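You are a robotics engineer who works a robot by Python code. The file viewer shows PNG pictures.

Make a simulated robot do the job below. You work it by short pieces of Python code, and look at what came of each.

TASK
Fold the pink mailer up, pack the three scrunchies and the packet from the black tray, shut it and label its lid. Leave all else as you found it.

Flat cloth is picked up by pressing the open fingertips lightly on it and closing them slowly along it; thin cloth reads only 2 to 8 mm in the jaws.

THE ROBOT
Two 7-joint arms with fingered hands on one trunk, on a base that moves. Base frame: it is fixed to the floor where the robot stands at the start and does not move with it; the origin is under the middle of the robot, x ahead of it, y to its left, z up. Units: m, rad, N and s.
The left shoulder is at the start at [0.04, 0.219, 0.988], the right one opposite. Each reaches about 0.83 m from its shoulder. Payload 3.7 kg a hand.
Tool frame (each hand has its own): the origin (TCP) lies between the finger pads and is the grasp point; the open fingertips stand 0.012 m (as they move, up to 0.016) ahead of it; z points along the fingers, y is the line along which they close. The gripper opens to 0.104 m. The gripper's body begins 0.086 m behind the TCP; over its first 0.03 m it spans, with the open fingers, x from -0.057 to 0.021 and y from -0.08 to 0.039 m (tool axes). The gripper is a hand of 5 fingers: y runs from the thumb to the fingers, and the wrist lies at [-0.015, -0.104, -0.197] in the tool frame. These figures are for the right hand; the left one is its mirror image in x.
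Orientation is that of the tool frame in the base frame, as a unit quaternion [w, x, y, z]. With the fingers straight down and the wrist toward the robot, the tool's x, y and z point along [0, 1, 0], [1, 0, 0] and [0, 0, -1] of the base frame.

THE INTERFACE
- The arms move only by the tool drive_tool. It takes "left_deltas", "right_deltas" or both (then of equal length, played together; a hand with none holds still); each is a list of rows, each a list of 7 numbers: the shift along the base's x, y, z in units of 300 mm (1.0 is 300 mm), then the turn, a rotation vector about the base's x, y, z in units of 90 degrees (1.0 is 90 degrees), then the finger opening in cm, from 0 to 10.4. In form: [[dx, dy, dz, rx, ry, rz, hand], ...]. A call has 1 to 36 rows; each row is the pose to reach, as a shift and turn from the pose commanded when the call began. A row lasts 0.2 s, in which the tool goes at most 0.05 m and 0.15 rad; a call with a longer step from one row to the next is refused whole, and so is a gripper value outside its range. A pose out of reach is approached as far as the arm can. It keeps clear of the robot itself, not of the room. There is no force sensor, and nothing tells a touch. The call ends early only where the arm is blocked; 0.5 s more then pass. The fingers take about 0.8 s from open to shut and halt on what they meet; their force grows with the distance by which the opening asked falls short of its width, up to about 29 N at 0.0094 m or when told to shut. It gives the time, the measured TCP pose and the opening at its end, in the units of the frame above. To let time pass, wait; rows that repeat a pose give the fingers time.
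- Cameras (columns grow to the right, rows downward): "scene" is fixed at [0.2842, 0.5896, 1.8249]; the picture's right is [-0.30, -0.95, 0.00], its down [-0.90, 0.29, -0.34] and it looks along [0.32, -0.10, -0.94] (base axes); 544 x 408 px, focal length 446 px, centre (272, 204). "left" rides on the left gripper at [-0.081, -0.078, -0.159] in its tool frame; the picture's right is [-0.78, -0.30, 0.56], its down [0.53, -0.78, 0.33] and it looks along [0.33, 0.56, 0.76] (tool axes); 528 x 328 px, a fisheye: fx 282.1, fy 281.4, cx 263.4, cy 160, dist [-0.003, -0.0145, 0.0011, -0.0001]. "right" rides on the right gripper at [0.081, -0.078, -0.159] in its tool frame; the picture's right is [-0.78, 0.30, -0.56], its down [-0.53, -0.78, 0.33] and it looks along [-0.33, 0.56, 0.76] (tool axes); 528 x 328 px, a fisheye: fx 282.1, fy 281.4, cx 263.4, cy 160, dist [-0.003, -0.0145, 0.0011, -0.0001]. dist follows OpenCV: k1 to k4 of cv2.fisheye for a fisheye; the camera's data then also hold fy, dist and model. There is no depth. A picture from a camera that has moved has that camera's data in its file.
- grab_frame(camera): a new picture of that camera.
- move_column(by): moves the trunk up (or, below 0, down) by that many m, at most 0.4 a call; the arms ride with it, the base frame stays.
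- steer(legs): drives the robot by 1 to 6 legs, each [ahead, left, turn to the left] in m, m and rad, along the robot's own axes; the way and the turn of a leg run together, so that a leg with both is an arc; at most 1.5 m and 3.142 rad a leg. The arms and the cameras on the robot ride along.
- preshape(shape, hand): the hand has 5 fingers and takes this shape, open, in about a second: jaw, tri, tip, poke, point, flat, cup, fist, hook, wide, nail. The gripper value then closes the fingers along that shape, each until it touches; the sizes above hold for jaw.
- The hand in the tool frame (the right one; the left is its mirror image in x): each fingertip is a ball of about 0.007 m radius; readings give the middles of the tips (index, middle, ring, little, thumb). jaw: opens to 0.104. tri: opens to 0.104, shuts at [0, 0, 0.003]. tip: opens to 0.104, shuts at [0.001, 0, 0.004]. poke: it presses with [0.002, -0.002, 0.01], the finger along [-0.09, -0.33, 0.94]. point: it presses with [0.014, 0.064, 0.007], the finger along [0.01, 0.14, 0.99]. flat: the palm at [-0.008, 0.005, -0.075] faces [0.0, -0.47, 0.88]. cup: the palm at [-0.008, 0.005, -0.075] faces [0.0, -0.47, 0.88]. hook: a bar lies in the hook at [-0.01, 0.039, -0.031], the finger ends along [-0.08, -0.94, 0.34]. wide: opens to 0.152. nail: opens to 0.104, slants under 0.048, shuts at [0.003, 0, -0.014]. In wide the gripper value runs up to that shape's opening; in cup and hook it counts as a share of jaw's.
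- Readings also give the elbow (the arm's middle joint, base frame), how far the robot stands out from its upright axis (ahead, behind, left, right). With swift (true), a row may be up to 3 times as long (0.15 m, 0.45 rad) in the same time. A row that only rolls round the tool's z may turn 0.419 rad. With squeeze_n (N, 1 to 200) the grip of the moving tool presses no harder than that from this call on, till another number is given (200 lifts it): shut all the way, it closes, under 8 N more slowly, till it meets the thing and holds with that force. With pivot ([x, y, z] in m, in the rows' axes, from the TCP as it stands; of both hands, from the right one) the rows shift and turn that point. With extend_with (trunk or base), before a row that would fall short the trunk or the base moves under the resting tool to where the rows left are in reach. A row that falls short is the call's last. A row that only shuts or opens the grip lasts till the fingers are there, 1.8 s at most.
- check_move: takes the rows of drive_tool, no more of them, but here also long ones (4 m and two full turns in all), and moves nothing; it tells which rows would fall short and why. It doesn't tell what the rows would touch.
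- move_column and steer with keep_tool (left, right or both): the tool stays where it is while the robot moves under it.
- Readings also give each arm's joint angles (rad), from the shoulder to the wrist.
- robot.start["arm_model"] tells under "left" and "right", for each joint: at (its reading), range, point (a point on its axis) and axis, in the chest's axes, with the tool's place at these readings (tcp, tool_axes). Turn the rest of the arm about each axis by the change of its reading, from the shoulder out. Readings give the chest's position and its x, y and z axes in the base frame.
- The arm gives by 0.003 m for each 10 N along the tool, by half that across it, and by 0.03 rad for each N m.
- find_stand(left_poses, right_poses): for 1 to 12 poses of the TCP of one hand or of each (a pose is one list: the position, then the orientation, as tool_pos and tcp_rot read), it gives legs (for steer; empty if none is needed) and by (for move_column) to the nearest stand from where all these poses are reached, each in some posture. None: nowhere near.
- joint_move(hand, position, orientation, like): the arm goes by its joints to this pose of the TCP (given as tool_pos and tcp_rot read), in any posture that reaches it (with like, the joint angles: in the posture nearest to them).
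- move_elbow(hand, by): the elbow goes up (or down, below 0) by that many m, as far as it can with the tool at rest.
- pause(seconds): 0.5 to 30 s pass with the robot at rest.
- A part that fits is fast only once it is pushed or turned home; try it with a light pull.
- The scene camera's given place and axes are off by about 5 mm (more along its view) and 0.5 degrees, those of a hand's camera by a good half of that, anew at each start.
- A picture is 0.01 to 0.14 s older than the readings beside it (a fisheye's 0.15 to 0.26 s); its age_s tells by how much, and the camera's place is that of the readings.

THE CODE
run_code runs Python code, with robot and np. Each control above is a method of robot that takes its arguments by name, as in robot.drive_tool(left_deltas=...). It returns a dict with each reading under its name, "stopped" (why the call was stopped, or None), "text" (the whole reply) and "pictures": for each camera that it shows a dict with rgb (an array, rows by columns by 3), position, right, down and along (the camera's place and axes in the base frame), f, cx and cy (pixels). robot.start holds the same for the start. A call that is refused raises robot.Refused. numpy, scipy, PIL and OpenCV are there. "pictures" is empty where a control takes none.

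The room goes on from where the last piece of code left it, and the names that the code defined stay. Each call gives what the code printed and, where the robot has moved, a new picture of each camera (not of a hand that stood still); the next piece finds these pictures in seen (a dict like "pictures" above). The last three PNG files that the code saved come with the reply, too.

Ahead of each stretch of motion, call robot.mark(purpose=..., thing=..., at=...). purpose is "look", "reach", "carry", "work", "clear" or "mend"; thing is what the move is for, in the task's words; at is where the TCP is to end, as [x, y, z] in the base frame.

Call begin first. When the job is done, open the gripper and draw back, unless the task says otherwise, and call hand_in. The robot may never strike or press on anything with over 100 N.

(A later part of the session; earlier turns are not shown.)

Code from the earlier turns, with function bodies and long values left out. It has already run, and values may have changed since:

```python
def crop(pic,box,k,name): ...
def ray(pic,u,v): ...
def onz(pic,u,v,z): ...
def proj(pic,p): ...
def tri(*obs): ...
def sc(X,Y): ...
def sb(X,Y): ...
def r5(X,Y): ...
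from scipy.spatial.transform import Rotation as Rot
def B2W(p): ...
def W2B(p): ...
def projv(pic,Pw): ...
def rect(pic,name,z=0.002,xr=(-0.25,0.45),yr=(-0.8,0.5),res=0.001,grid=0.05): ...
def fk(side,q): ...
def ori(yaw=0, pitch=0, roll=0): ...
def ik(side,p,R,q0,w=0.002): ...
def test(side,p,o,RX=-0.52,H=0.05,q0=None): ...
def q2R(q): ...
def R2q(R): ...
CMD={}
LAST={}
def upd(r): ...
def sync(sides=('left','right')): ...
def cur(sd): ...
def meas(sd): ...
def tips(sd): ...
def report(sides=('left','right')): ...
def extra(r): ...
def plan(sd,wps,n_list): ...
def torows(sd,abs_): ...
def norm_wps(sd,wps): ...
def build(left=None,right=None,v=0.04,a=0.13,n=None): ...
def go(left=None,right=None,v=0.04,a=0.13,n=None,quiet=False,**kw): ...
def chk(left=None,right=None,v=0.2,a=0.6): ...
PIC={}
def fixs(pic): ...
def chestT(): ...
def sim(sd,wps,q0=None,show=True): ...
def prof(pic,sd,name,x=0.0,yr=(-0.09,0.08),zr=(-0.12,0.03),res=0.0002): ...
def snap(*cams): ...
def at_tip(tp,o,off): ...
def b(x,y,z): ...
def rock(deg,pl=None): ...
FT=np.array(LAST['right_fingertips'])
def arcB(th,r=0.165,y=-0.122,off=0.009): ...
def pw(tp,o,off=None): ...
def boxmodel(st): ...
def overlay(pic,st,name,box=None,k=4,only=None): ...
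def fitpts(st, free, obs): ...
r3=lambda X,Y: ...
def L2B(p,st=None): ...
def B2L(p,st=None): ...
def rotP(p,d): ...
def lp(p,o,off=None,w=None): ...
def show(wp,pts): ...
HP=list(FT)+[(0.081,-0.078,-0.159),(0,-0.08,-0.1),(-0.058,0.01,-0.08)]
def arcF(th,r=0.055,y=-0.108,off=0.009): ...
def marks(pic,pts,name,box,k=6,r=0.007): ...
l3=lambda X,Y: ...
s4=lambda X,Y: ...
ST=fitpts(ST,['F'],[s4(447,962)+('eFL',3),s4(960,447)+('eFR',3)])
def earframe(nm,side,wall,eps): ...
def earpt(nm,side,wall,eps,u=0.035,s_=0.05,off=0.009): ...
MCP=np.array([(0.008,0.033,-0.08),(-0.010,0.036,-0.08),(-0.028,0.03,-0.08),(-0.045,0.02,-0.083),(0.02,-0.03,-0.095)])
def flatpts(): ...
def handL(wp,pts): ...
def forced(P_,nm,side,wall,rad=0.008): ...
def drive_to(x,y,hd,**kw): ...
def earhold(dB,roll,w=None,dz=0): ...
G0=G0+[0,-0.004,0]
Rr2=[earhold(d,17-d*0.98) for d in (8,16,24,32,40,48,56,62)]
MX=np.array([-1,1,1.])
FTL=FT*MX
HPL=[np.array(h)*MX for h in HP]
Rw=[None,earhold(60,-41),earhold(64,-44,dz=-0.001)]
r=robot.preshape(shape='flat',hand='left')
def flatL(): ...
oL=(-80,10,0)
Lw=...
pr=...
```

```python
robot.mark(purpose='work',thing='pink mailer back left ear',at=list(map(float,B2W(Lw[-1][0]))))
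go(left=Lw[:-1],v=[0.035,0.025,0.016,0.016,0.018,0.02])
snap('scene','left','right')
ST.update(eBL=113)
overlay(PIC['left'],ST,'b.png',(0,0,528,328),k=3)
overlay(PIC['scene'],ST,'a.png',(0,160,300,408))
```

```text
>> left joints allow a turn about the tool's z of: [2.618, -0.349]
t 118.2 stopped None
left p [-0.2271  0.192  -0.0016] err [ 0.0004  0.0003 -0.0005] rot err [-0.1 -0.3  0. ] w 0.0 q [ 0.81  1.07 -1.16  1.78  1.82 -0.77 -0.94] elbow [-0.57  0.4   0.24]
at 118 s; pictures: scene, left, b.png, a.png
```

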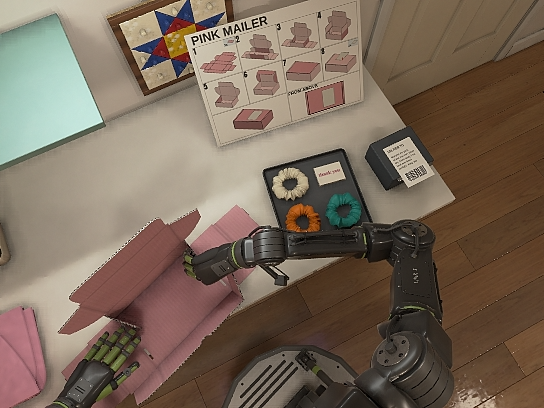

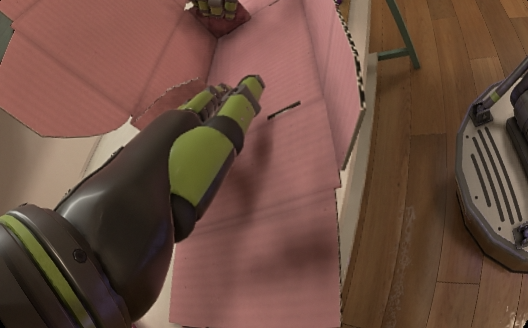

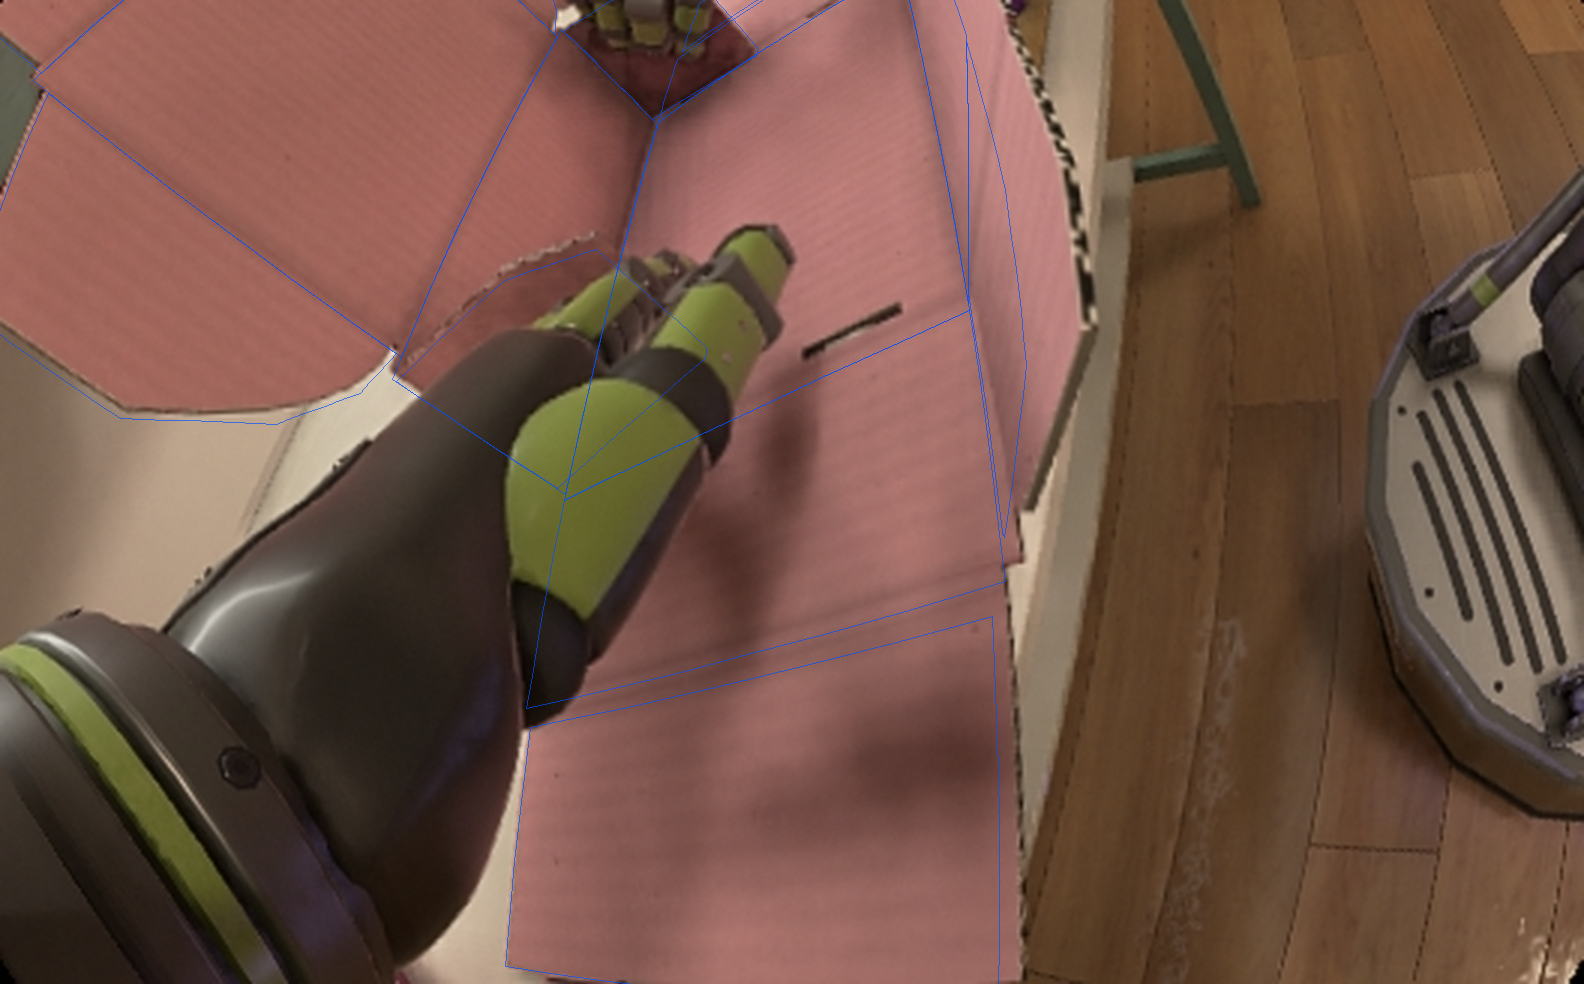

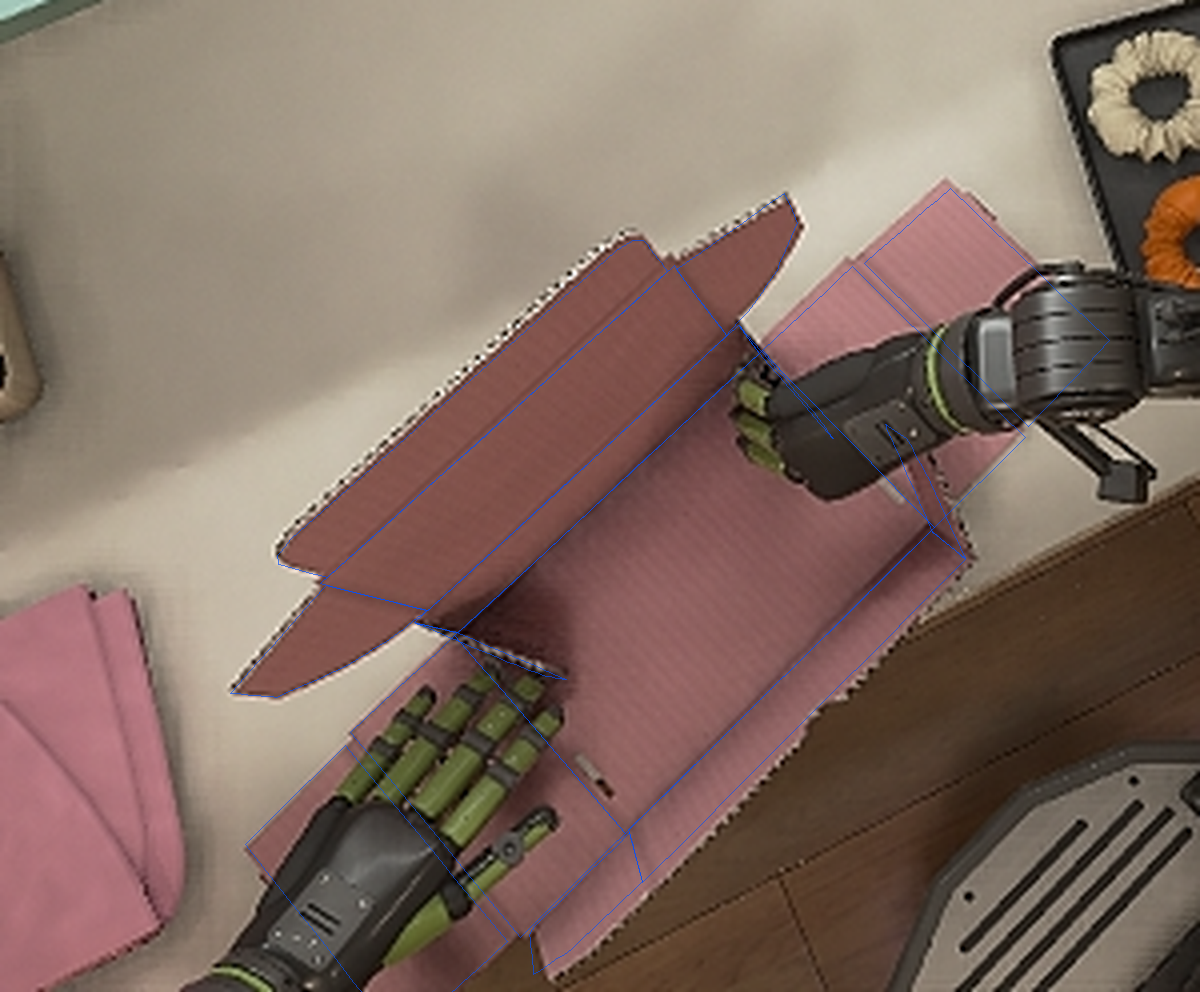

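```python
snap('scene','left','right')
print(ST)
print(CMD)
import inspect
print(Lw)
```

```text
{'x': -0.142, 'y': 0.0175, 'yaw': 18.5, 'B': 92, 'lid': 0, 'dR': 0, 'F': 61, 'eFR': 72, 'eBR': 93, 'eBL': 113}
{'left': [array([0.3677, 0.9336, 0.7579]), array([[ 0.7242,  0.6791,  0.1198],
       [ 0.6896, -0.7132, -0.1258],
       [ 0.    ,  0.1736, -0.9848]]), 10.4], 'right': [array([0.5586, 0.6811, 0.7885]), array([[-0.6375, -0.4633,  0.6156],
       [-0.3333,  0.8862,  0.3218],
       [-0.6947, -0.    , -0.7193]]), 0.0]}
[(array([-0.1485,  0.3387,  0.0142]), (-61.5, 10, 0), None), (array([-0.1378,  0.2885,  0.0008]), (-61.5, 10, 0), None), (array([-0.1651,  0.2826, -0.0001]), (-61.5, 10, 0), None), (array([-0.1919,  0.2652, -0.0011]), (-59.5, 10, 0), None), (array([-0.2195,  0.2331, -0.0013]), (-57.5, 10, 0), None), (array([-0.2275,  0.1917, -0.0011]), (-55.5, 10, 0), None), (array([-0.2164,  0.1694, -0.001 ]), (-55.5, 10, 0), None)]
at 118 s; pictures: none, as the robot has not moved
```

```python
overlay(PIC['scene'],ST,'a.png',(130,110,400,330),4)
crop(PIC['left'],(0,0,528,328),2,'b.png')
crop(PIC['right'],(0,0,528,328),2,'c.png')
print(FT,MCP)
print(HP)
print(LAST.keys())
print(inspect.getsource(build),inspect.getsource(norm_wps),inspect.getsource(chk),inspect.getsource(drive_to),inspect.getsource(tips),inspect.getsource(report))
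```

```text
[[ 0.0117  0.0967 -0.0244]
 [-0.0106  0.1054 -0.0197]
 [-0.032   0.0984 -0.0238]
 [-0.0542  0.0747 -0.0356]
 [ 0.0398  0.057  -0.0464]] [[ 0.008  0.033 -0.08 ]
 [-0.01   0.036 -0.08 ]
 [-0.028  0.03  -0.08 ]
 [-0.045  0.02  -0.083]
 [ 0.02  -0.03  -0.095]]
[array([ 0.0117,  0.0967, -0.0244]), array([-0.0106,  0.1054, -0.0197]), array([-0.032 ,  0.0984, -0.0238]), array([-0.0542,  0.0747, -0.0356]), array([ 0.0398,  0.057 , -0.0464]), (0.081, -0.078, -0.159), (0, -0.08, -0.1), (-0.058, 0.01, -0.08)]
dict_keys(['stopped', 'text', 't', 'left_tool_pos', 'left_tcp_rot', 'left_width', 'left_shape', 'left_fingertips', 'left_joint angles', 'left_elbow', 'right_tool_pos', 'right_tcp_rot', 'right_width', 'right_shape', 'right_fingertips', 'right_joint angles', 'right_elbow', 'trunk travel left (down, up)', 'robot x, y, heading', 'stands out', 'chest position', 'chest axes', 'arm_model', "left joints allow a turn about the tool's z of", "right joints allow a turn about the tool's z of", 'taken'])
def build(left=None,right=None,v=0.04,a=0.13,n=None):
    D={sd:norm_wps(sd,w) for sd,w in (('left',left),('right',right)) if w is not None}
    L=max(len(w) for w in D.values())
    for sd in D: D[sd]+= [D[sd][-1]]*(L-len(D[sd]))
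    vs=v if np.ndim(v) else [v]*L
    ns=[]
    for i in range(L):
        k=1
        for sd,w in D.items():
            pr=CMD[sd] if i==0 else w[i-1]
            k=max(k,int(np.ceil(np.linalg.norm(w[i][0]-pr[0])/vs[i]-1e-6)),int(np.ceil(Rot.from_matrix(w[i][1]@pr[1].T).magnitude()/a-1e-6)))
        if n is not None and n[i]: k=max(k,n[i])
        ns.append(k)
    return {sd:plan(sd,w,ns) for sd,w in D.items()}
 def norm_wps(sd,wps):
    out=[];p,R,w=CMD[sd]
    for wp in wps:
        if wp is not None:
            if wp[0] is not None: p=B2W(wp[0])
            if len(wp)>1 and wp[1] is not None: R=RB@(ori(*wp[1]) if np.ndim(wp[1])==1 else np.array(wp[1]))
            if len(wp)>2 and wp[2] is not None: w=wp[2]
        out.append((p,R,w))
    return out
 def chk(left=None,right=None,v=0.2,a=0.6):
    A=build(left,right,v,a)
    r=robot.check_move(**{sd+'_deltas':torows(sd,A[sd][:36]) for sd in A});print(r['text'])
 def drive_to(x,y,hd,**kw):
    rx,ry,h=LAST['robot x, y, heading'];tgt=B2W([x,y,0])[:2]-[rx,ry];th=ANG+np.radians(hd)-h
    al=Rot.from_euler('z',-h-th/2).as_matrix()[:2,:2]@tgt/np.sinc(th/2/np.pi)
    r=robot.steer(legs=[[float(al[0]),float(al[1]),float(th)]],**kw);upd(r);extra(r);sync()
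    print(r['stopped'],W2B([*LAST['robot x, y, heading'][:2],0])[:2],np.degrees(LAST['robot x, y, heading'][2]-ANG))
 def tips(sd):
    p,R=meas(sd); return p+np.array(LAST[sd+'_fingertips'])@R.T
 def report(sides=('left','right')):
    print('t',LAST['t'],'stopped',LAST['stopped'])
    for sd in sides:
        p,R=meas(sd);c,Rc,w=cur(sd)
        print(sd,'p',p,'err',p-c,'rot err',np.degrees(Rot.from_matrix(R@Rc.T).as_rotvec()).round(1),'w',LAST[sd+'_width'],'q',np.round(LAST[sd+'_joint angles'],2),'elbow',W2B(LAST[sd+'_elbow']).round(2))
at 118 s; pictures: a.png, b.png, c.png
```

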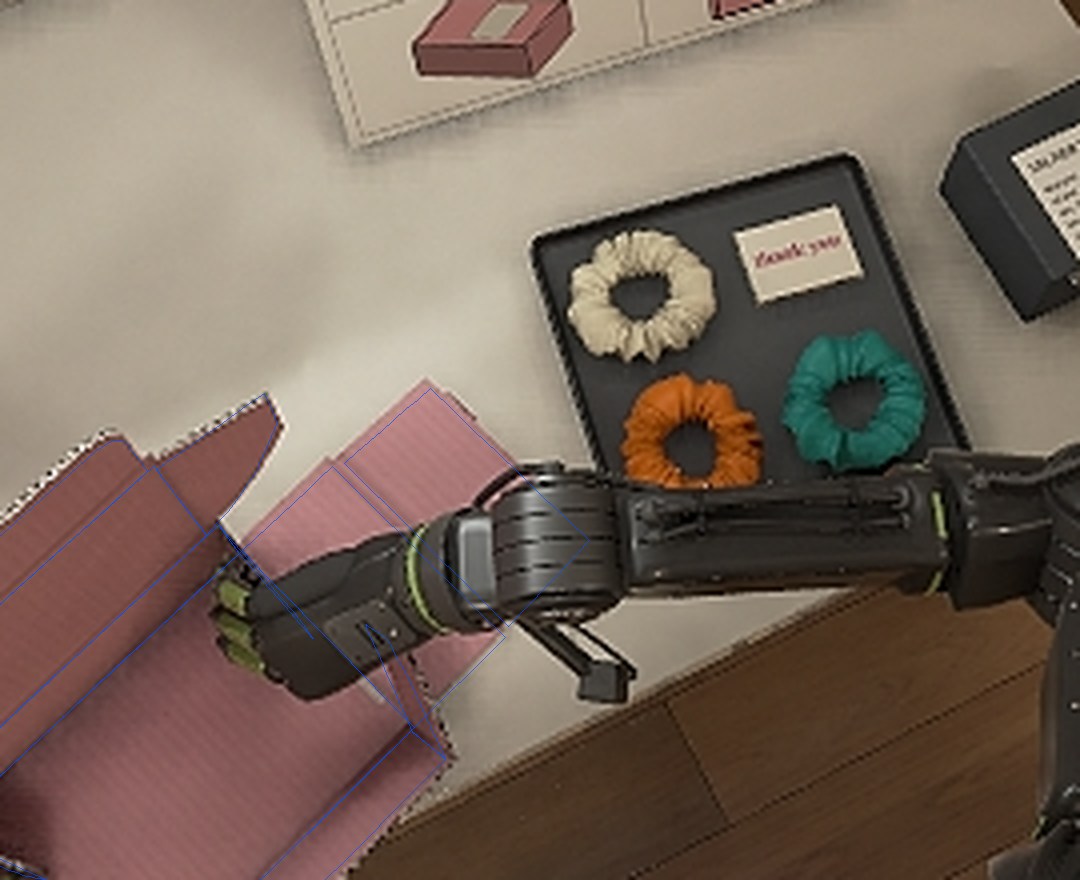

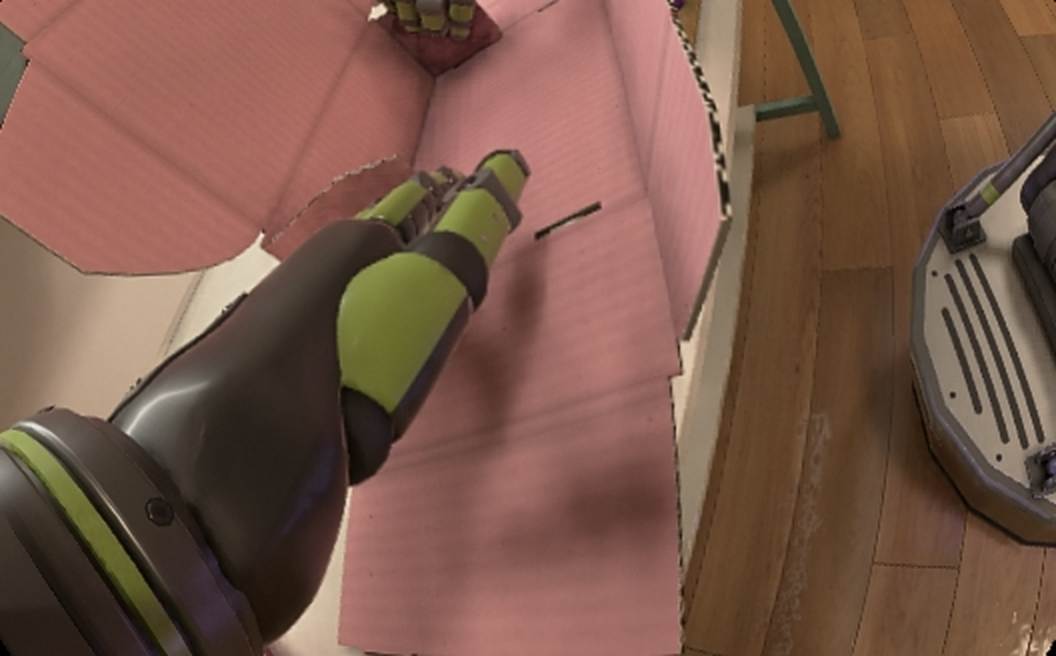

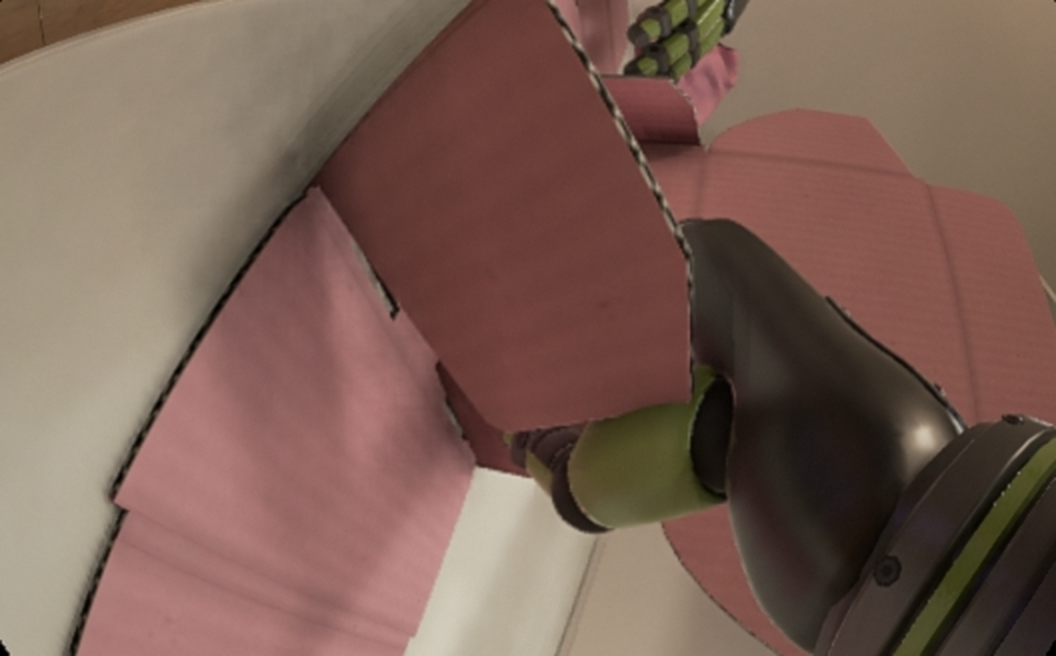

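```python
overlay(PIC['scene'],ST,'a.png',(0,120,330,408),3)
crop(PIC['scene'],(0,0,544,408),2,'b.png')
overlay(PIC['left'],ST,'c.png',None,2)
for w in Lw[-2:]:
    P=handL(w,flatL()); print(forced(P,'B','L',92), P[::9].round(3), P[8::9].round(3))
report()
```

```text
(113, np.int64(1), np.float64(0.066), np.float64(0.038)) [[-0.012  0.102  0.04 ]
 [ 0.012  0.099  0.037]
 [ 0.031  0.112  0.039]
 [ 0.045  0.142  0.047]
 [-0.051  0.135  0.054]] [[-0.028  0.172  0.083]
 [-0.01   0.174  0.084]
 [ 0.005  0.185  0.083]
 [ 0.019  0.2    0.084]
 [-0.058  0.231  0.087]]
(135, np.int64(2), np.float64(0.051), np.float64(0.04)) [[-0.009  0.077  0.04 ]
 [ 0.015  0.074  0.037]
 [ 0.034  0.087  0.04 ]
 [ 0.048  0.118  0.047]
 [-0.047  0.11   0.055]] [[-0.025  0.148  0.084]
 [-0.007  0.15   0.084]
 [ 0.009  0.16   0.083]
 [ 0.022  0.175  0.084]
 [-0.054  0.206  0.087]]
t 118.2 stopped None
left p [-0.2271  0.192  -0.0016] err [ 0.0004  0.0003 -0.0005] rot err [-0.1 -0.3  0. ] w 0.0 q [ 0.81  1.07 -1.16  1.78  1.82 -0.77 -0.94] elbow [-0.57  0.4   0.24]
right p [-0.0774 -0.0857  0.035 ] err [0.0015 0.0021 0.0055] rot err [ 0.4 -0.   0.4] w 0.0083 q [ 0.51  0.84 -0.82  2.03  0.89 -0.74 -0.95] elbow [-0.28 -0.49  0.16]
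at 118 s; pictures: a.png, b.png, c.png
```

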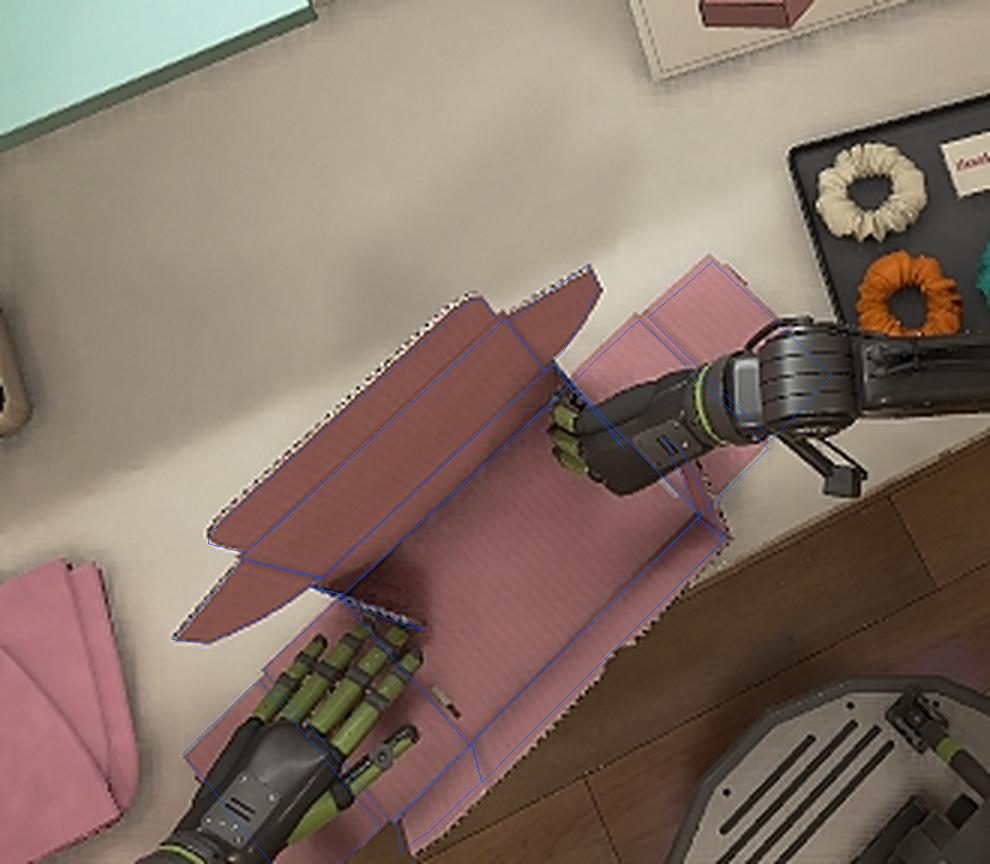

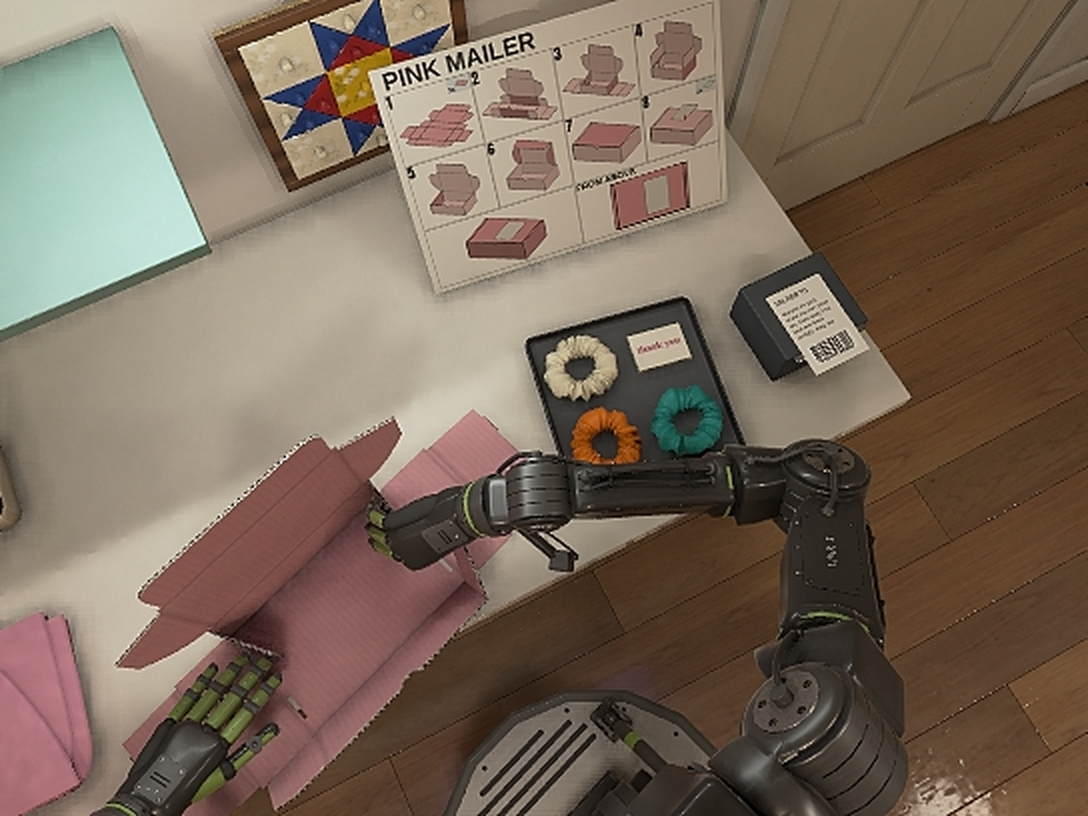

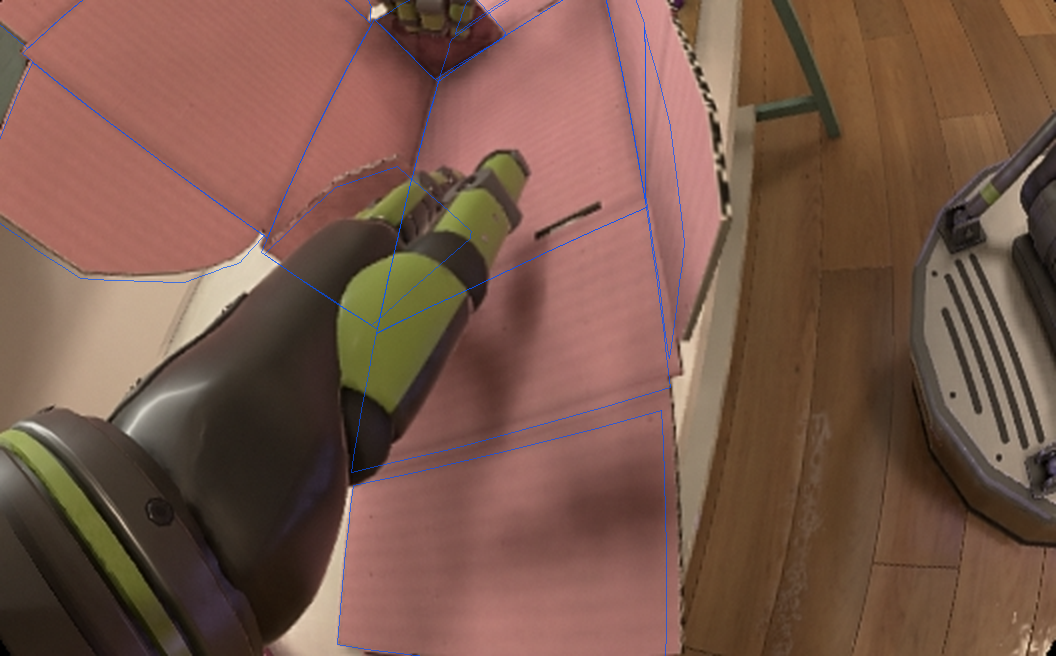

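```python
for F in (40,48):
    s=dict(ST);s['F']=F
    overlay(PIC['left'],s,f'l{F}.png',(280,0,420,220),4,only=['F','eFL','eFR','base'])
s=dict(ST);s['F']=45
overlay(PIC['scene'],s,'a.png',(100,250,280,408),6,only=['F','eFL','eFR','base'])
```

```text
at 118 s; pictures: l40.png, l48.png, a.png
```

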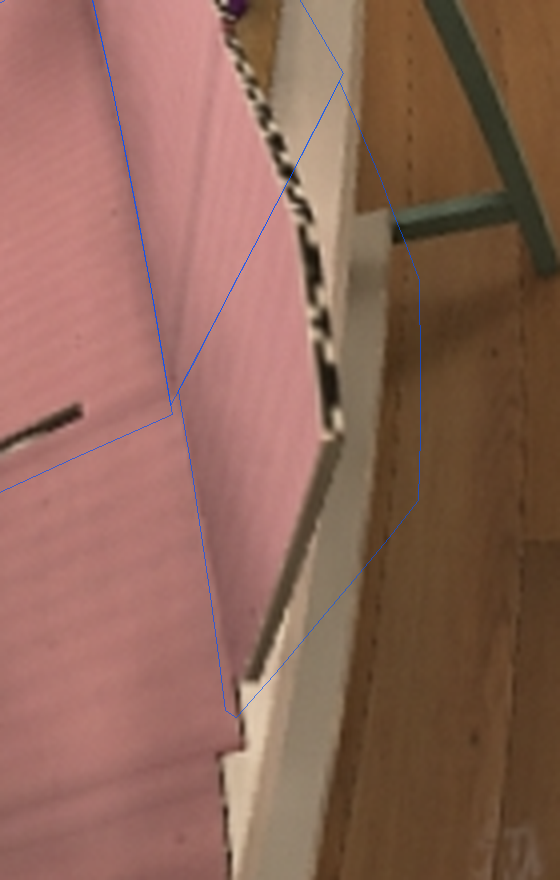

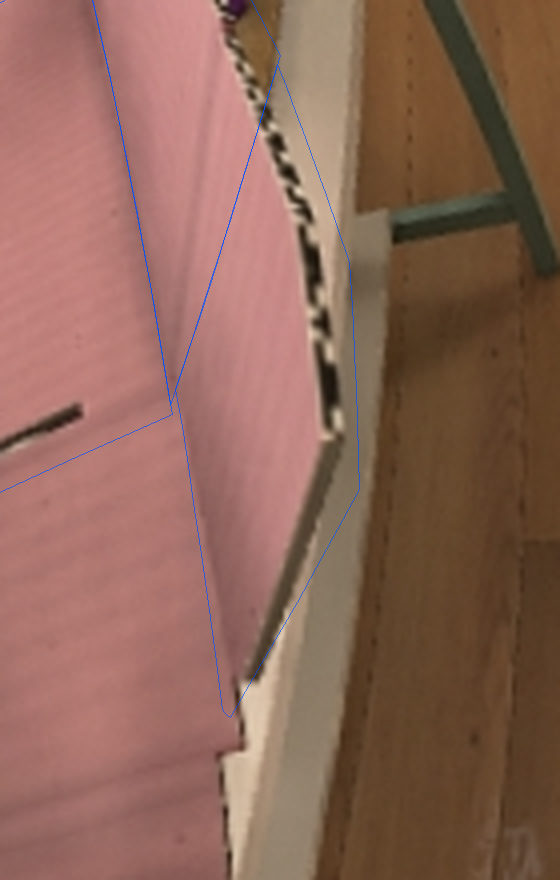

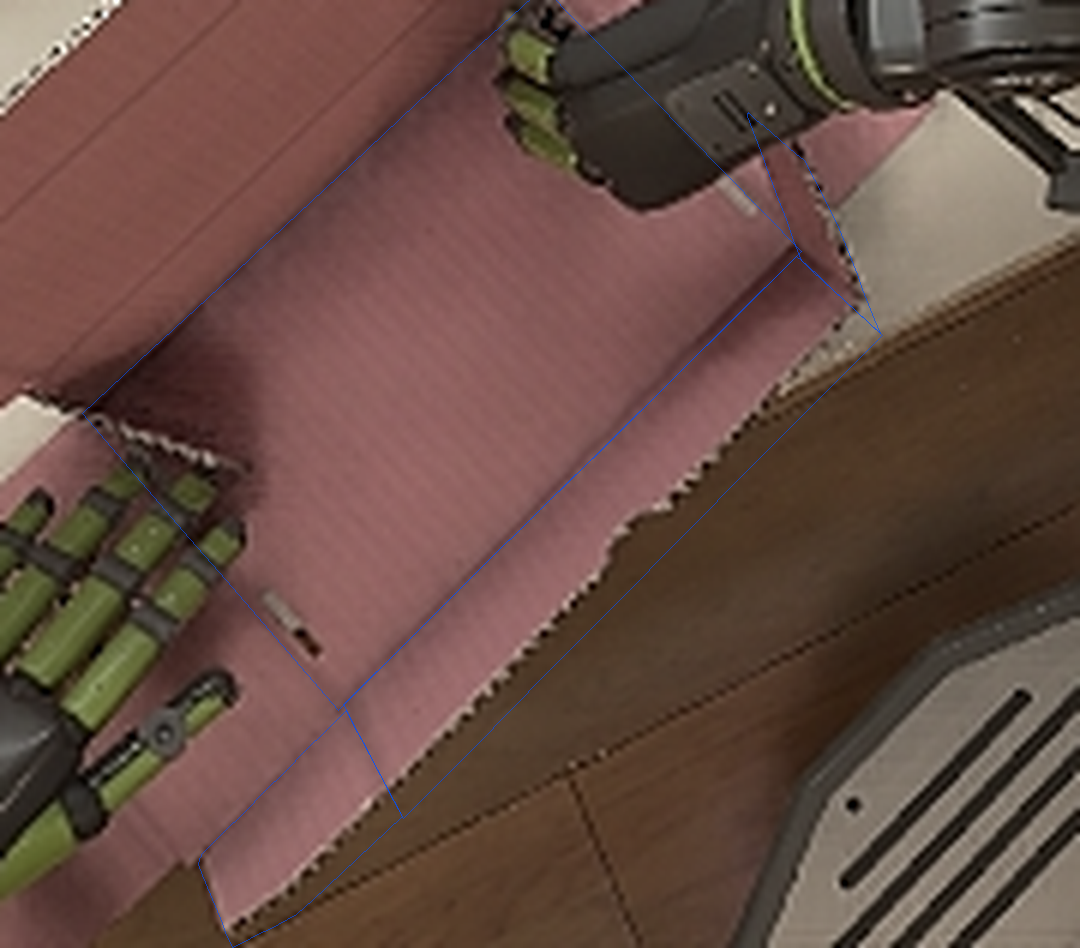

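```python
obs=[(PIC['scene'],243,300.8,'F',3),(PIC['scene'],138,405,'eFL',3),(PIC['left'],364.5,108.3,'eFL',3),(PIC['left'],342,169.5,'eFL',2)]
s=fitpts(ST,['F','eFL'],obs)
s=fitpts(ST,['F'],obs[:1])
s=fitpts(ST,['F','eFL'],obs[2:])
for e in (60,72):
    s=dict(ST);s['F']=55;s['eFR']=e
    overlay(PIC['right'],s,f'r{e}.png',(100,0,420,300),3,only=['F','eFR','base'])
```

```text
{'F': 58.0994, 'eFL': -5.4647} res [-0.5  0.2 -1.2  1.5 -1.7 11.7  4.4  8.4]
{'F': 57.8} res [-0.4  0.3]
{'F': 58.1453, 'eFL': -5.4858} res [-1.7 11.7  4.5  8.4]
at 118 s; pictures: r60.png, r72.png
```

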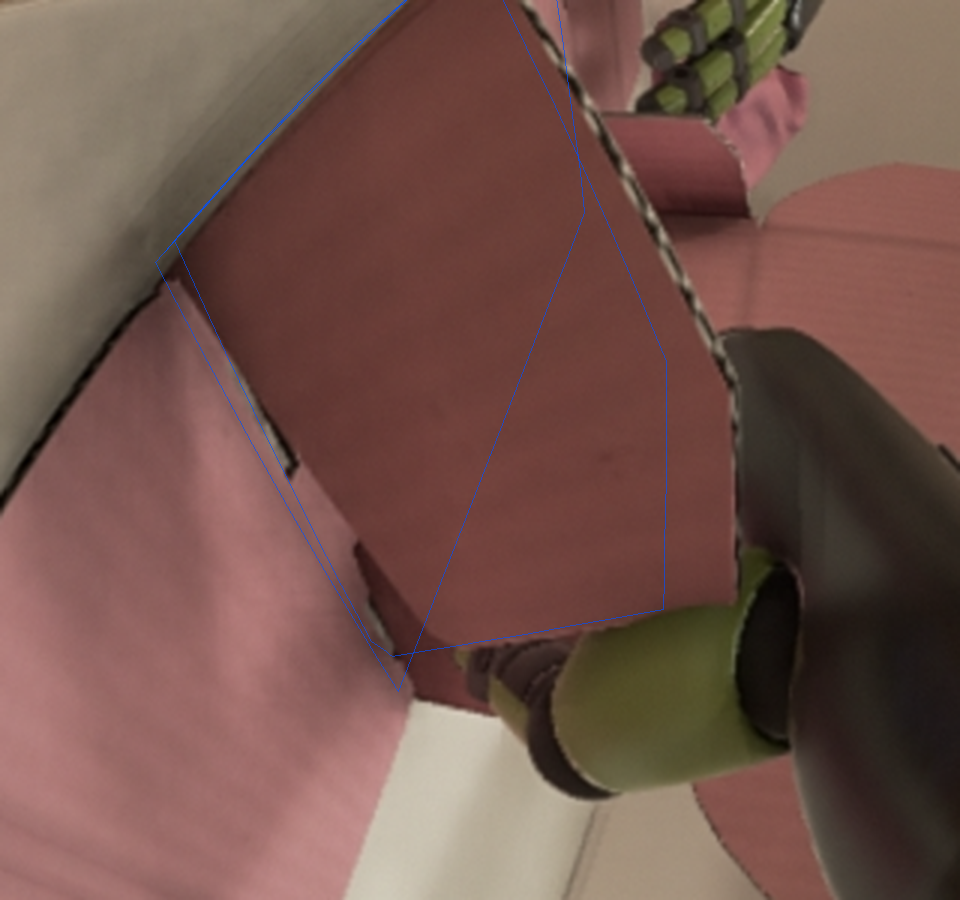

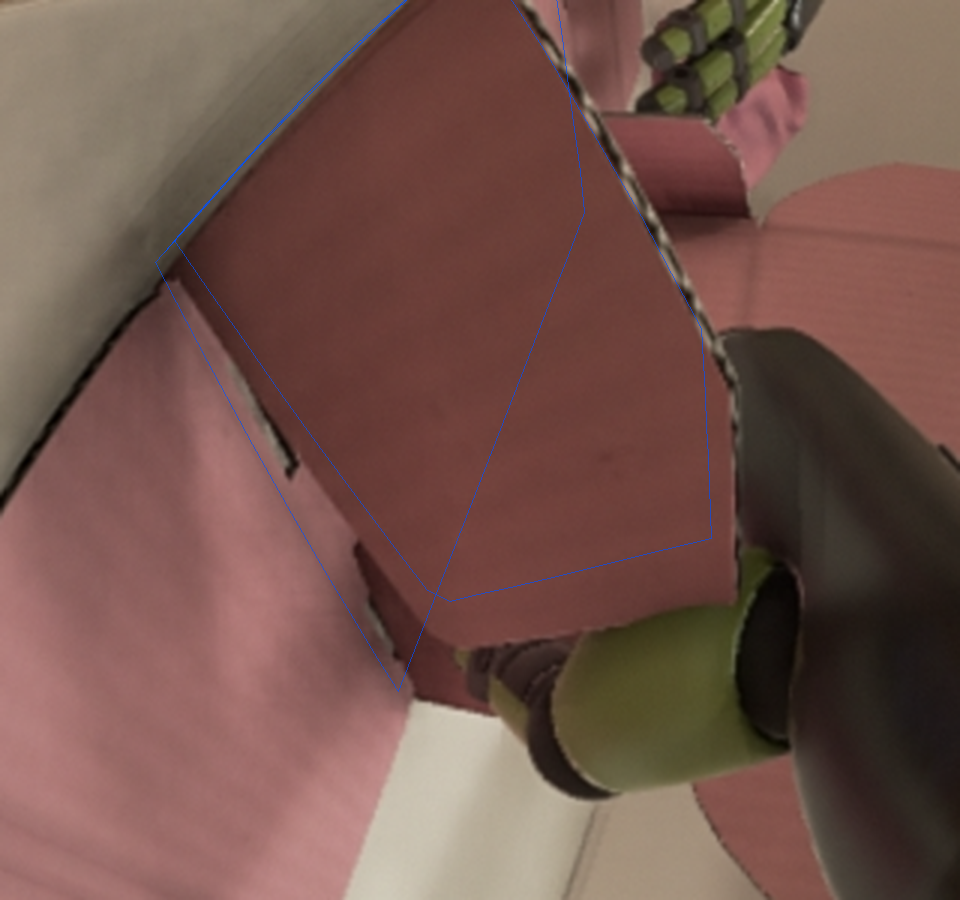

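```python
ST['F']=58;ST['eFR']=69;ST['eFL']=-4
def fl(e,fi,yaw,u,s_,F=59,pitch=10,dz=0): return lp(earpt('F','L',F,e,u=u,s_=s_)+[0,0,dz],(yaw,pitch,0),FTL[fi])
FLw=[fl(-22,3,-85,0.036,0.052),fl(-3,3,-85,0.035,0.052),fl(27,2,-85,0.033,0.055),fl(57,1,-85,0.03,0.056),fl(86,1,-85,0.026,0.056),fl(112,0,-88,0.022,0.056,F=57),fl(134,0,-92,0.02,0.056,F=55)]
up1=lp([-0.01,0.125,0.075],(-78,10,0),FTL[1])
up2=lp([-0.08,0.14,0.10],(-82,10,0),FTL[1])
up3=lp([-0.165,0.135,0.075],(-85,10,0),FTL[1])
path=[Lw[-1],up1,up2,up3]+FLw
def dense(side,wps,k=4):
    out=[];pr=None
    for w in wps:
        R=ori(*w[1]) if np.ndim(w[1])==1 else np.array(w[1]);p=np.array(w[0])
        if pr is not None:
            dv=Rot.from_matrix(R@pr[1].T).as_rotvec()
            for t in np.arange(1,k+1)/k: out.append((pr[0]+(p-pr[0])*t,Rot.from_rotvec(dv*t).as_matrix()@pr[1]))
        pr=(p,R)
    return out
def panel_dist(P,st,names=None):
    # least distance of local points to each panel
    M=boxmodel(st);res={}
    for nm,pl in M.items():
        if names and nm not in names: continue
        pl=B2L(pl);n=np.cross(pl[1]-pl[0],pl[2]-pl[1]);n/=np.linalg.norm(n)
        d=(P-pl[0])@n;Q=P-np.outer(d,n);ins=np.ones(len(P),bool);ed=np.full(len(P),9.)
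        for i in range(len(pl)):
            a,b=pl[i],pl[(i+1)%len(pl)];e=b-a
            ins&=(np.cross(e,Q-a)@n)>=-1e-9
            t=np.clip((P-a)@e/(e@e),0,1);ed=np.minimum(ed,np.linalg.norm(P-a-np.outer(t,e),axis=1))
        dd=np.where(ins,abs(d),ed);i=np.argmin(dd);res[nm]=(round(float(dd[i]),3),int(i))
    return res
for w in dense('left',path,2):
    P=handL(w,flatL());print(P[9].round(3),forced(P,'F','L',58),panel_dist(P,ST,['F','eFL','dL','base','oL']))
sim('left',path)
```

```text
[0.003 0.099 0.056] (77, np.int64(4), np.float64(0.058), np.float64(0.052)) {'base': (0.055, 9), 'F': (0.058, 36), 'eFL': (0.055, 36), 'dL': (0.043, 27), 'oL': (0.058, 18)}
[-0.01   0.125  0.075] None {'base': (0.074, 9), 'F': (0.073, 36), 'eFL': (0.057, 36), 'dL': (0.052, 27), 'oL': (0.074, 9)}
[-0.045  0.132  0.088] None {'base': (0.087, 9), 'F': (0.058, 0), 'eFL': (0.05, 36), 'dL': (0.083, 27), 'oL': (0.086, 9)}
[-0.08  0.14  0.1 ] None {'base': (0.101, 9), 'F': (0.05, 0), 'eFL': (0.044, 0), 'dL': (0.115, 27), 'oL': (0.099, 9)}
[-0.122  0.137  0.088] None {'base': (0.097, 18), 'F': (0.032, 9), 'eFL': (0.027, 9), 'dL': (0.157, 27), 'oL': (0.093, 18)}
[-0.165  0.135  0.075] None {'base': (0.105, 18), 'F': (0.042, 18), 'eFL': (0.029, 27), 'dL': (0.199, 27), 'oL': (0.097, 27)}
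[-0.162  0.13   0.041] (-4, np.int64(3), np.float64(0.051), np.float64(0.067)) {'base': (0.08, 18), 'F': (0.039, 18), 'eFL': (0.008, 27), 'dL': (0.201, 27), 'oL': (0.068, 27)}
[-0.159  0.125  0.007] (-16, np.int64(3), np.float64(0.065), np.float64(0.046)) {'base': (0.062, 27), 'F': (0.051, 18), 'eFL': (0.019, 31), 'dL': (0.206, 27), 'oL': (0.045, 27)}
[-0.152  0.128  0.011] (-8, np.int64(3), np.float64(0.066), np.float64(0.046)) {'base': (0.06, 18), 'F': (0.045, 18), 'eFL': (0.011, 30), 'dL': (0.199, 27), 'oL': (0.041, 27)}
[-0.145  0.132  0.015] (-1, np.int64(3), np.float64(0.067), np.float64(0.045)) {'base': (0.055, 18), 'F': (0.04, 18), 'eFL': (0.004, 30), 'dL': (0.192, 27), 'oL': (0.037, 27)}
[-0.122  0.146  0.025] (19, np.int64(3), np.float64(0.067), np.float64(0.032)) {'base': (0.052, 18), 'F': (0.039, 9), 'eFL': (0.0, 20), 'dL': (0.171, 27), 'oL': (0.035, 27)}
[-0.1    0.161  0.035] (26, np.int64(2), np.float64(0.056), np.float64(0.033)) {'base': (0.058, 9), 'F': (0.044, 9), 'eFL': (0.002, 9), 'dL': (0.151, 27), 'oL': (0.037, 18)}
[-0.078  0.158  0.042] (45, np.int64(2), np.float64(0.064), np.float64(0.027)) {'base': (0.056, 9), 'F': (0.046, 9), 'eFL': (0.006, 0), 'dL': (0.129, 27), 'oL': (0.041, 9)}
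[-0.056  0.155  0.048] (56, np.int64(1), np.float64(0.057), np.float64(0.029)) {'base': (0.059, 9), 'F': (0.052, 0), 'eFL': (0.024, 36), 'dL': (0.107, 27), 'oL': (0.047, 9)}
[-0.049  0.142  0.05 ] (71, np.int64(1), np.float64(0.055), np.float64(0.027)) {'base': (0.054, 9), 'F': (0.045, 0), 'eFL': (0.021, 36), 'dL': (0.096, 27), 'oL': (0.049, 9)}
[-0.043  0.13   0.052] (85, np.int64(1), np.float64(0.057), np.float64(0.025)) {'base': (0.052, 9), 'F': (0.043, 0), 'eFL': (0.023, 36), 'dL': (0.086, 27), 'oL': (0.051, 9)}
[-0.031  0.113  0.049] (101, np.int64(1), np.float64(0.064), np.float64(0.017)) {'base': (0.048, 9), 'F': (0.047, 0), 'eFL': (0.031, 36), 'dL': (0.071, 27), 'oL': (0.049, 9)}
[-0.019  0.096  0.046] (111, np.int64(0), np.float64(0.056), np.float64(0.023)) {'base': (0.045, 9), 'F': (0.048, 36), 'eFL': (0.04, 36), 'dL': (0.057, 27), 'oL': (0.051, 18)}
[-0.024  0.085  0.044] (123, np.int64(0), np.float64(0.055), np.float64(0.023)) {'base': (0.043, 9), 'F': (0.04, 36), 'eFL': (0.035, 36), 'dL': (0.06, 27), 'oL': (0.052, 0)}
[-0.028  0.074  0.041] (134, np.int64(0), np.float64(0.056), np.float64(0.022)) {'base': (0.04, 9), 'F': (0.033, 36), 'eFL': (0.031, 36), 'dL': (0.062, 29), 'oL': (0.052, 27)}
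left [-0.216  0.169 -0.001] [ 0.83  1.02 -1.18  1.79  1.75 -0.76 -0.85] e 0.0 elb [-0.55  0.39  0.23] wr [-0.28  0.29  0.18]
left [-0.251  0.214  0.037] [ 0.83  1.18 -1.1   1.83  1.95 -0.89 -1.04] e 0.0 elb [-0.59  0.41  0.26] wr [-0.31  0.34  0.21]
left [-0.317  0.21   0.062] [ 0.79  1.39 -1.08  2.03  2.06 -0.87 -1.13] e 0.0 elb [-0.64  0.41  0.3 ] wr [-0.36  0.34  0.24]
left [-0.391  0.181  0.037] [ 0.67  1.55 -1.19  2.23  2.08 -0.69 -1.28] e 0.0 elb [-0.68  0.41  0.33] wr [-0.43  0.31  0.21]
left [-0.383  0.173 -0.031] [ 0.59  1.4  -1.27  2.1   2.   -0.6  -1.34] e 0.0 elb [-0.66  0.41  0.29] wr [-0.42  0.31  0.15]
left [-0.371  0.184 -0.023] [ 0.61  1.4  -1.25  2.06  2.03 -0.65 -1.35] e 0.0 elb [-0.65  0.41  0.29] wr [-0.41  0.32  0.15]
left [-0.337  0.226 -0.003] [ 0.69  1.37 -1.18  1.91  2.13 -0.82 -1.41] e 0.0 elb [-0.64  0.41  0.29] wr [-0.38  0.36  0.17]
left [-0.294  0.235  0.011] [ 0.79  1.26 -1.16  1.8   2.1  -0.93 -1.34] e 0.0 elb [-0.61  0.41  0.27] wr [-0.33  0.37  0.19]
left [-0.273  0.215  0.014] [ 0.83  1.19 -1.17  1.8   2.04 -0.92 -1.24] e 0.0 elb [-0.59  0.41  0.26] wr [-0.31  0.35  0.19]
left [-0.236  0.192  0.009] [ 0.9   1.04 -1.2   1.69  1.99 -0.97 -1.22] e 0.0 elb [-0.55  0.39  0.24] wr [-0.27  0.33  0.18]
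left [-0.231  0.172  0.003] [ 0.91  0.97 -1.21  1.67  1.97 -1.   -1.24] e 0.0 elb [-0.53  0.39  0.24] wr [-0.26  0.31  0.18]
at 118 s; pictures: none, as the robot has not moved
```

```python
FLw=[fl(-22,3,-80,0.036,0.052),fl(-3,3,-80,0.035,0.052),fl(27,2,-80,0.033,0.055),fl(57,1,-80,0.03,0.056),fl(86,1,-82,0.026,0.056),fl(112,0,-86,0.022,0.056,F=57),fl(134,0,-90,0.02,0.056,F=55)]
up3=lp([-0.175,0.135,0.075],(-80,10,0),FTL[1]);up2=lp([-0.085,0.14,0.10],(-80,10,0),FTL[1])
for w in dense('left',[up2,up3]+FLw,3):
    P=handL(w,flatL());print(P[9].round(3),forced(P,'F','L',58),panel_dist(P,ST,['F','eFL']))
robot.mark(purpose='work',thing='back-left ear of the pink mailer',at=list(map(float,B2W(Lw[-1][0]))))
go(left=[Lw[-1]],v=0.012)
robot.mark(purpose='reach',thing='front-left ear of the pink mailer',at=list(map(float,B2W(FLw[0][0]))))
r=go(left=[up1,up2,up3,FLw[0]],v=[0.025,0.04,0.04,0.03])
snap('scene');ST['eBL']=70
overlay(PIC['scene'],ST,'a.png',(0,170,300,408),4)
```

```text
[-0.115  0.138  0.092] None {'F': (0.035, 9), 'eFL': (0.031, 9)}
[-0.145  0.137  0.083] None {'F': (0.039, 18), 'eFL': (0.028, 18)}
[-0.175  0.135  0.075] None {'F': (0.051, 18), 'eFL': (0.036, 27)}
[-0.169  0.131  0.052] None {'F': (0.042, 18), 'eFL': (0.017, 27)}
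[-0.162  0.126  0.03 ] (-10, np.int64(3), np.float64(0.067), np.float64(0.069)) {'F': (0.044, 18), 'eFL': (0.016, 28)}
[-0.156  0.122  0.007] (-17, np.int64(3), np.float64(0.065), np.float64(0.047)) {'F': (0.049, 18), 'eFL': (0.021, 31)}
[-0.151  0.124  0.01 ] (-12, np.int64(3), np.float64(0.065), np.float64(0.047)) {'F': (0.044, 18), 'eFL': (0.016, 30)}
[-0.147  0.126  0.012] (-7, np.int64(3), np.float64(0.066), np.float64(0.046)) {'F': (0.041, 18), 'eFL': (0.01, 30)}
[-0.142  0.128  0.015] (-2, np.int64(3), np.float64(0.067), np.float64(0.046)) {'F': (0.037, 18), 'eFL': (0.005, 30)}
[-0.127  0.139  0.021] (12, np.int64(3), np.float64(0.062), np.float64(0.033)) {'F': (0.036, 18), 'eFL': (0.005, 22)}
[-0.113  0.149  0.028] (13, np.int64(2), np.float64(0.043), np.float64(0.034)) {'F': (0.036, 9), 'eFL': (0.005, 18)}
[-0.099  0.159  0.035] (26, np.int64(2), np.float64(0.056), np.float64(0.033)) {'F': (0.042, 9), 'eFL': (0.002, 9)}
[-0.084  0.158  0.04 ] (39, np.int64(2), np.float64(0.061), np.float64(0.029)) {'F': (0.043, 9), 'eFL': (0.001, 1)}
[-0.07   0.156  0.044] (49, np.int64(2), np.float64(0.069), np.float64(0.025)) {'F': (0.046, 0), 'eFL': (0.013, 0)}
[-0.056  0.155  0.048] (56, np.int64(1), np.float64(0.057), np.float64(0.029)) {'F': (0.05, 0), 'eFL': (0.022, 36)}
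[-0.051  0.147  0.049] (66, np.int64(1), np.float64(0.056), np.float64(0.028)) {'F': (0.045, 0), 'eFL': (0.019, 36)}
[-0.047  0.138  0.051] (76, np.int64(1), np.float64(0.056), np.float64(0.026)) {'F': (0.043, 0), 'eFL': (0.019, 36)}
[-0.043  0.13   0.052] (85, np.int64(1), np.float64(0.057), np.float64(0.025)) {'F': (0.042, 0), 'eFL': (0.021, 36)}
[-0.035  0.119  0.05 ] (96, np.int64(1), np.float64(0.061), np.float64(0.019)) {'F': (0.044, 0), 'eFL': (0.027, 36)}
[-0.027  0.108  0.048] (105, np.int64(1), np.float64(0.068), np.float64(0.014)) {'F': (0.048, 36), 'eFL': (0.032, 36)}
[-0.019  0.097  0.046] (111, np.int64(0), np.float64(0.056), np.float64(0.023)) {'F': (0.046, 36), 'eFL': (0.038, 36)}
[-0.022  0.089  0.045] (119, np.int64(0), np.float64(0.055), np.float64(0.023)) {'F': (0.041, 36), 'eFL': (0.036, 36)}
[-0.025  0.082  0.043] (126, np.int64(0), np.float64(0.055), np.float64(0.023)) {'F': (0.036, 36), 'eFL': (0.033, 36)}
[-0.028  0.075  0.041] (134, np.int64(0), np.float64(0.056), np.float64(0.022)) {'F': (0.031, 36), 'eFL': (0.03, 36)}
>> left joints allow a turn about the tool's z of: [2.793, -2.269]
t 119.3 stopped None
left p [-0.2174  0.1706 -0.0006] err [-0.0009  0.0013  0.0004] rot err [-0.1 -0.3  0. ] w 0.0 q [ 0.83  1.02 -1.18  1.8   1.74 -0.76 -0.84] elbow [-0.56  0.39  0.23]
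>> left joints allow a turn about the tool's z of: [3.84, -0.175]
t 122.0 stopped None
left p [-0.3858  0.1666 -0.0302] err [0.0001 0.     0.0003] rot err [ 0.   0.1 -0.2] w 0.0 q [ 0.49  1.42 -1.2   2.16  1.89 -0.51 -1.19] elbow [-0.67  0.41  0.29]
at 122 s; pictures: scene, left, a.png
```

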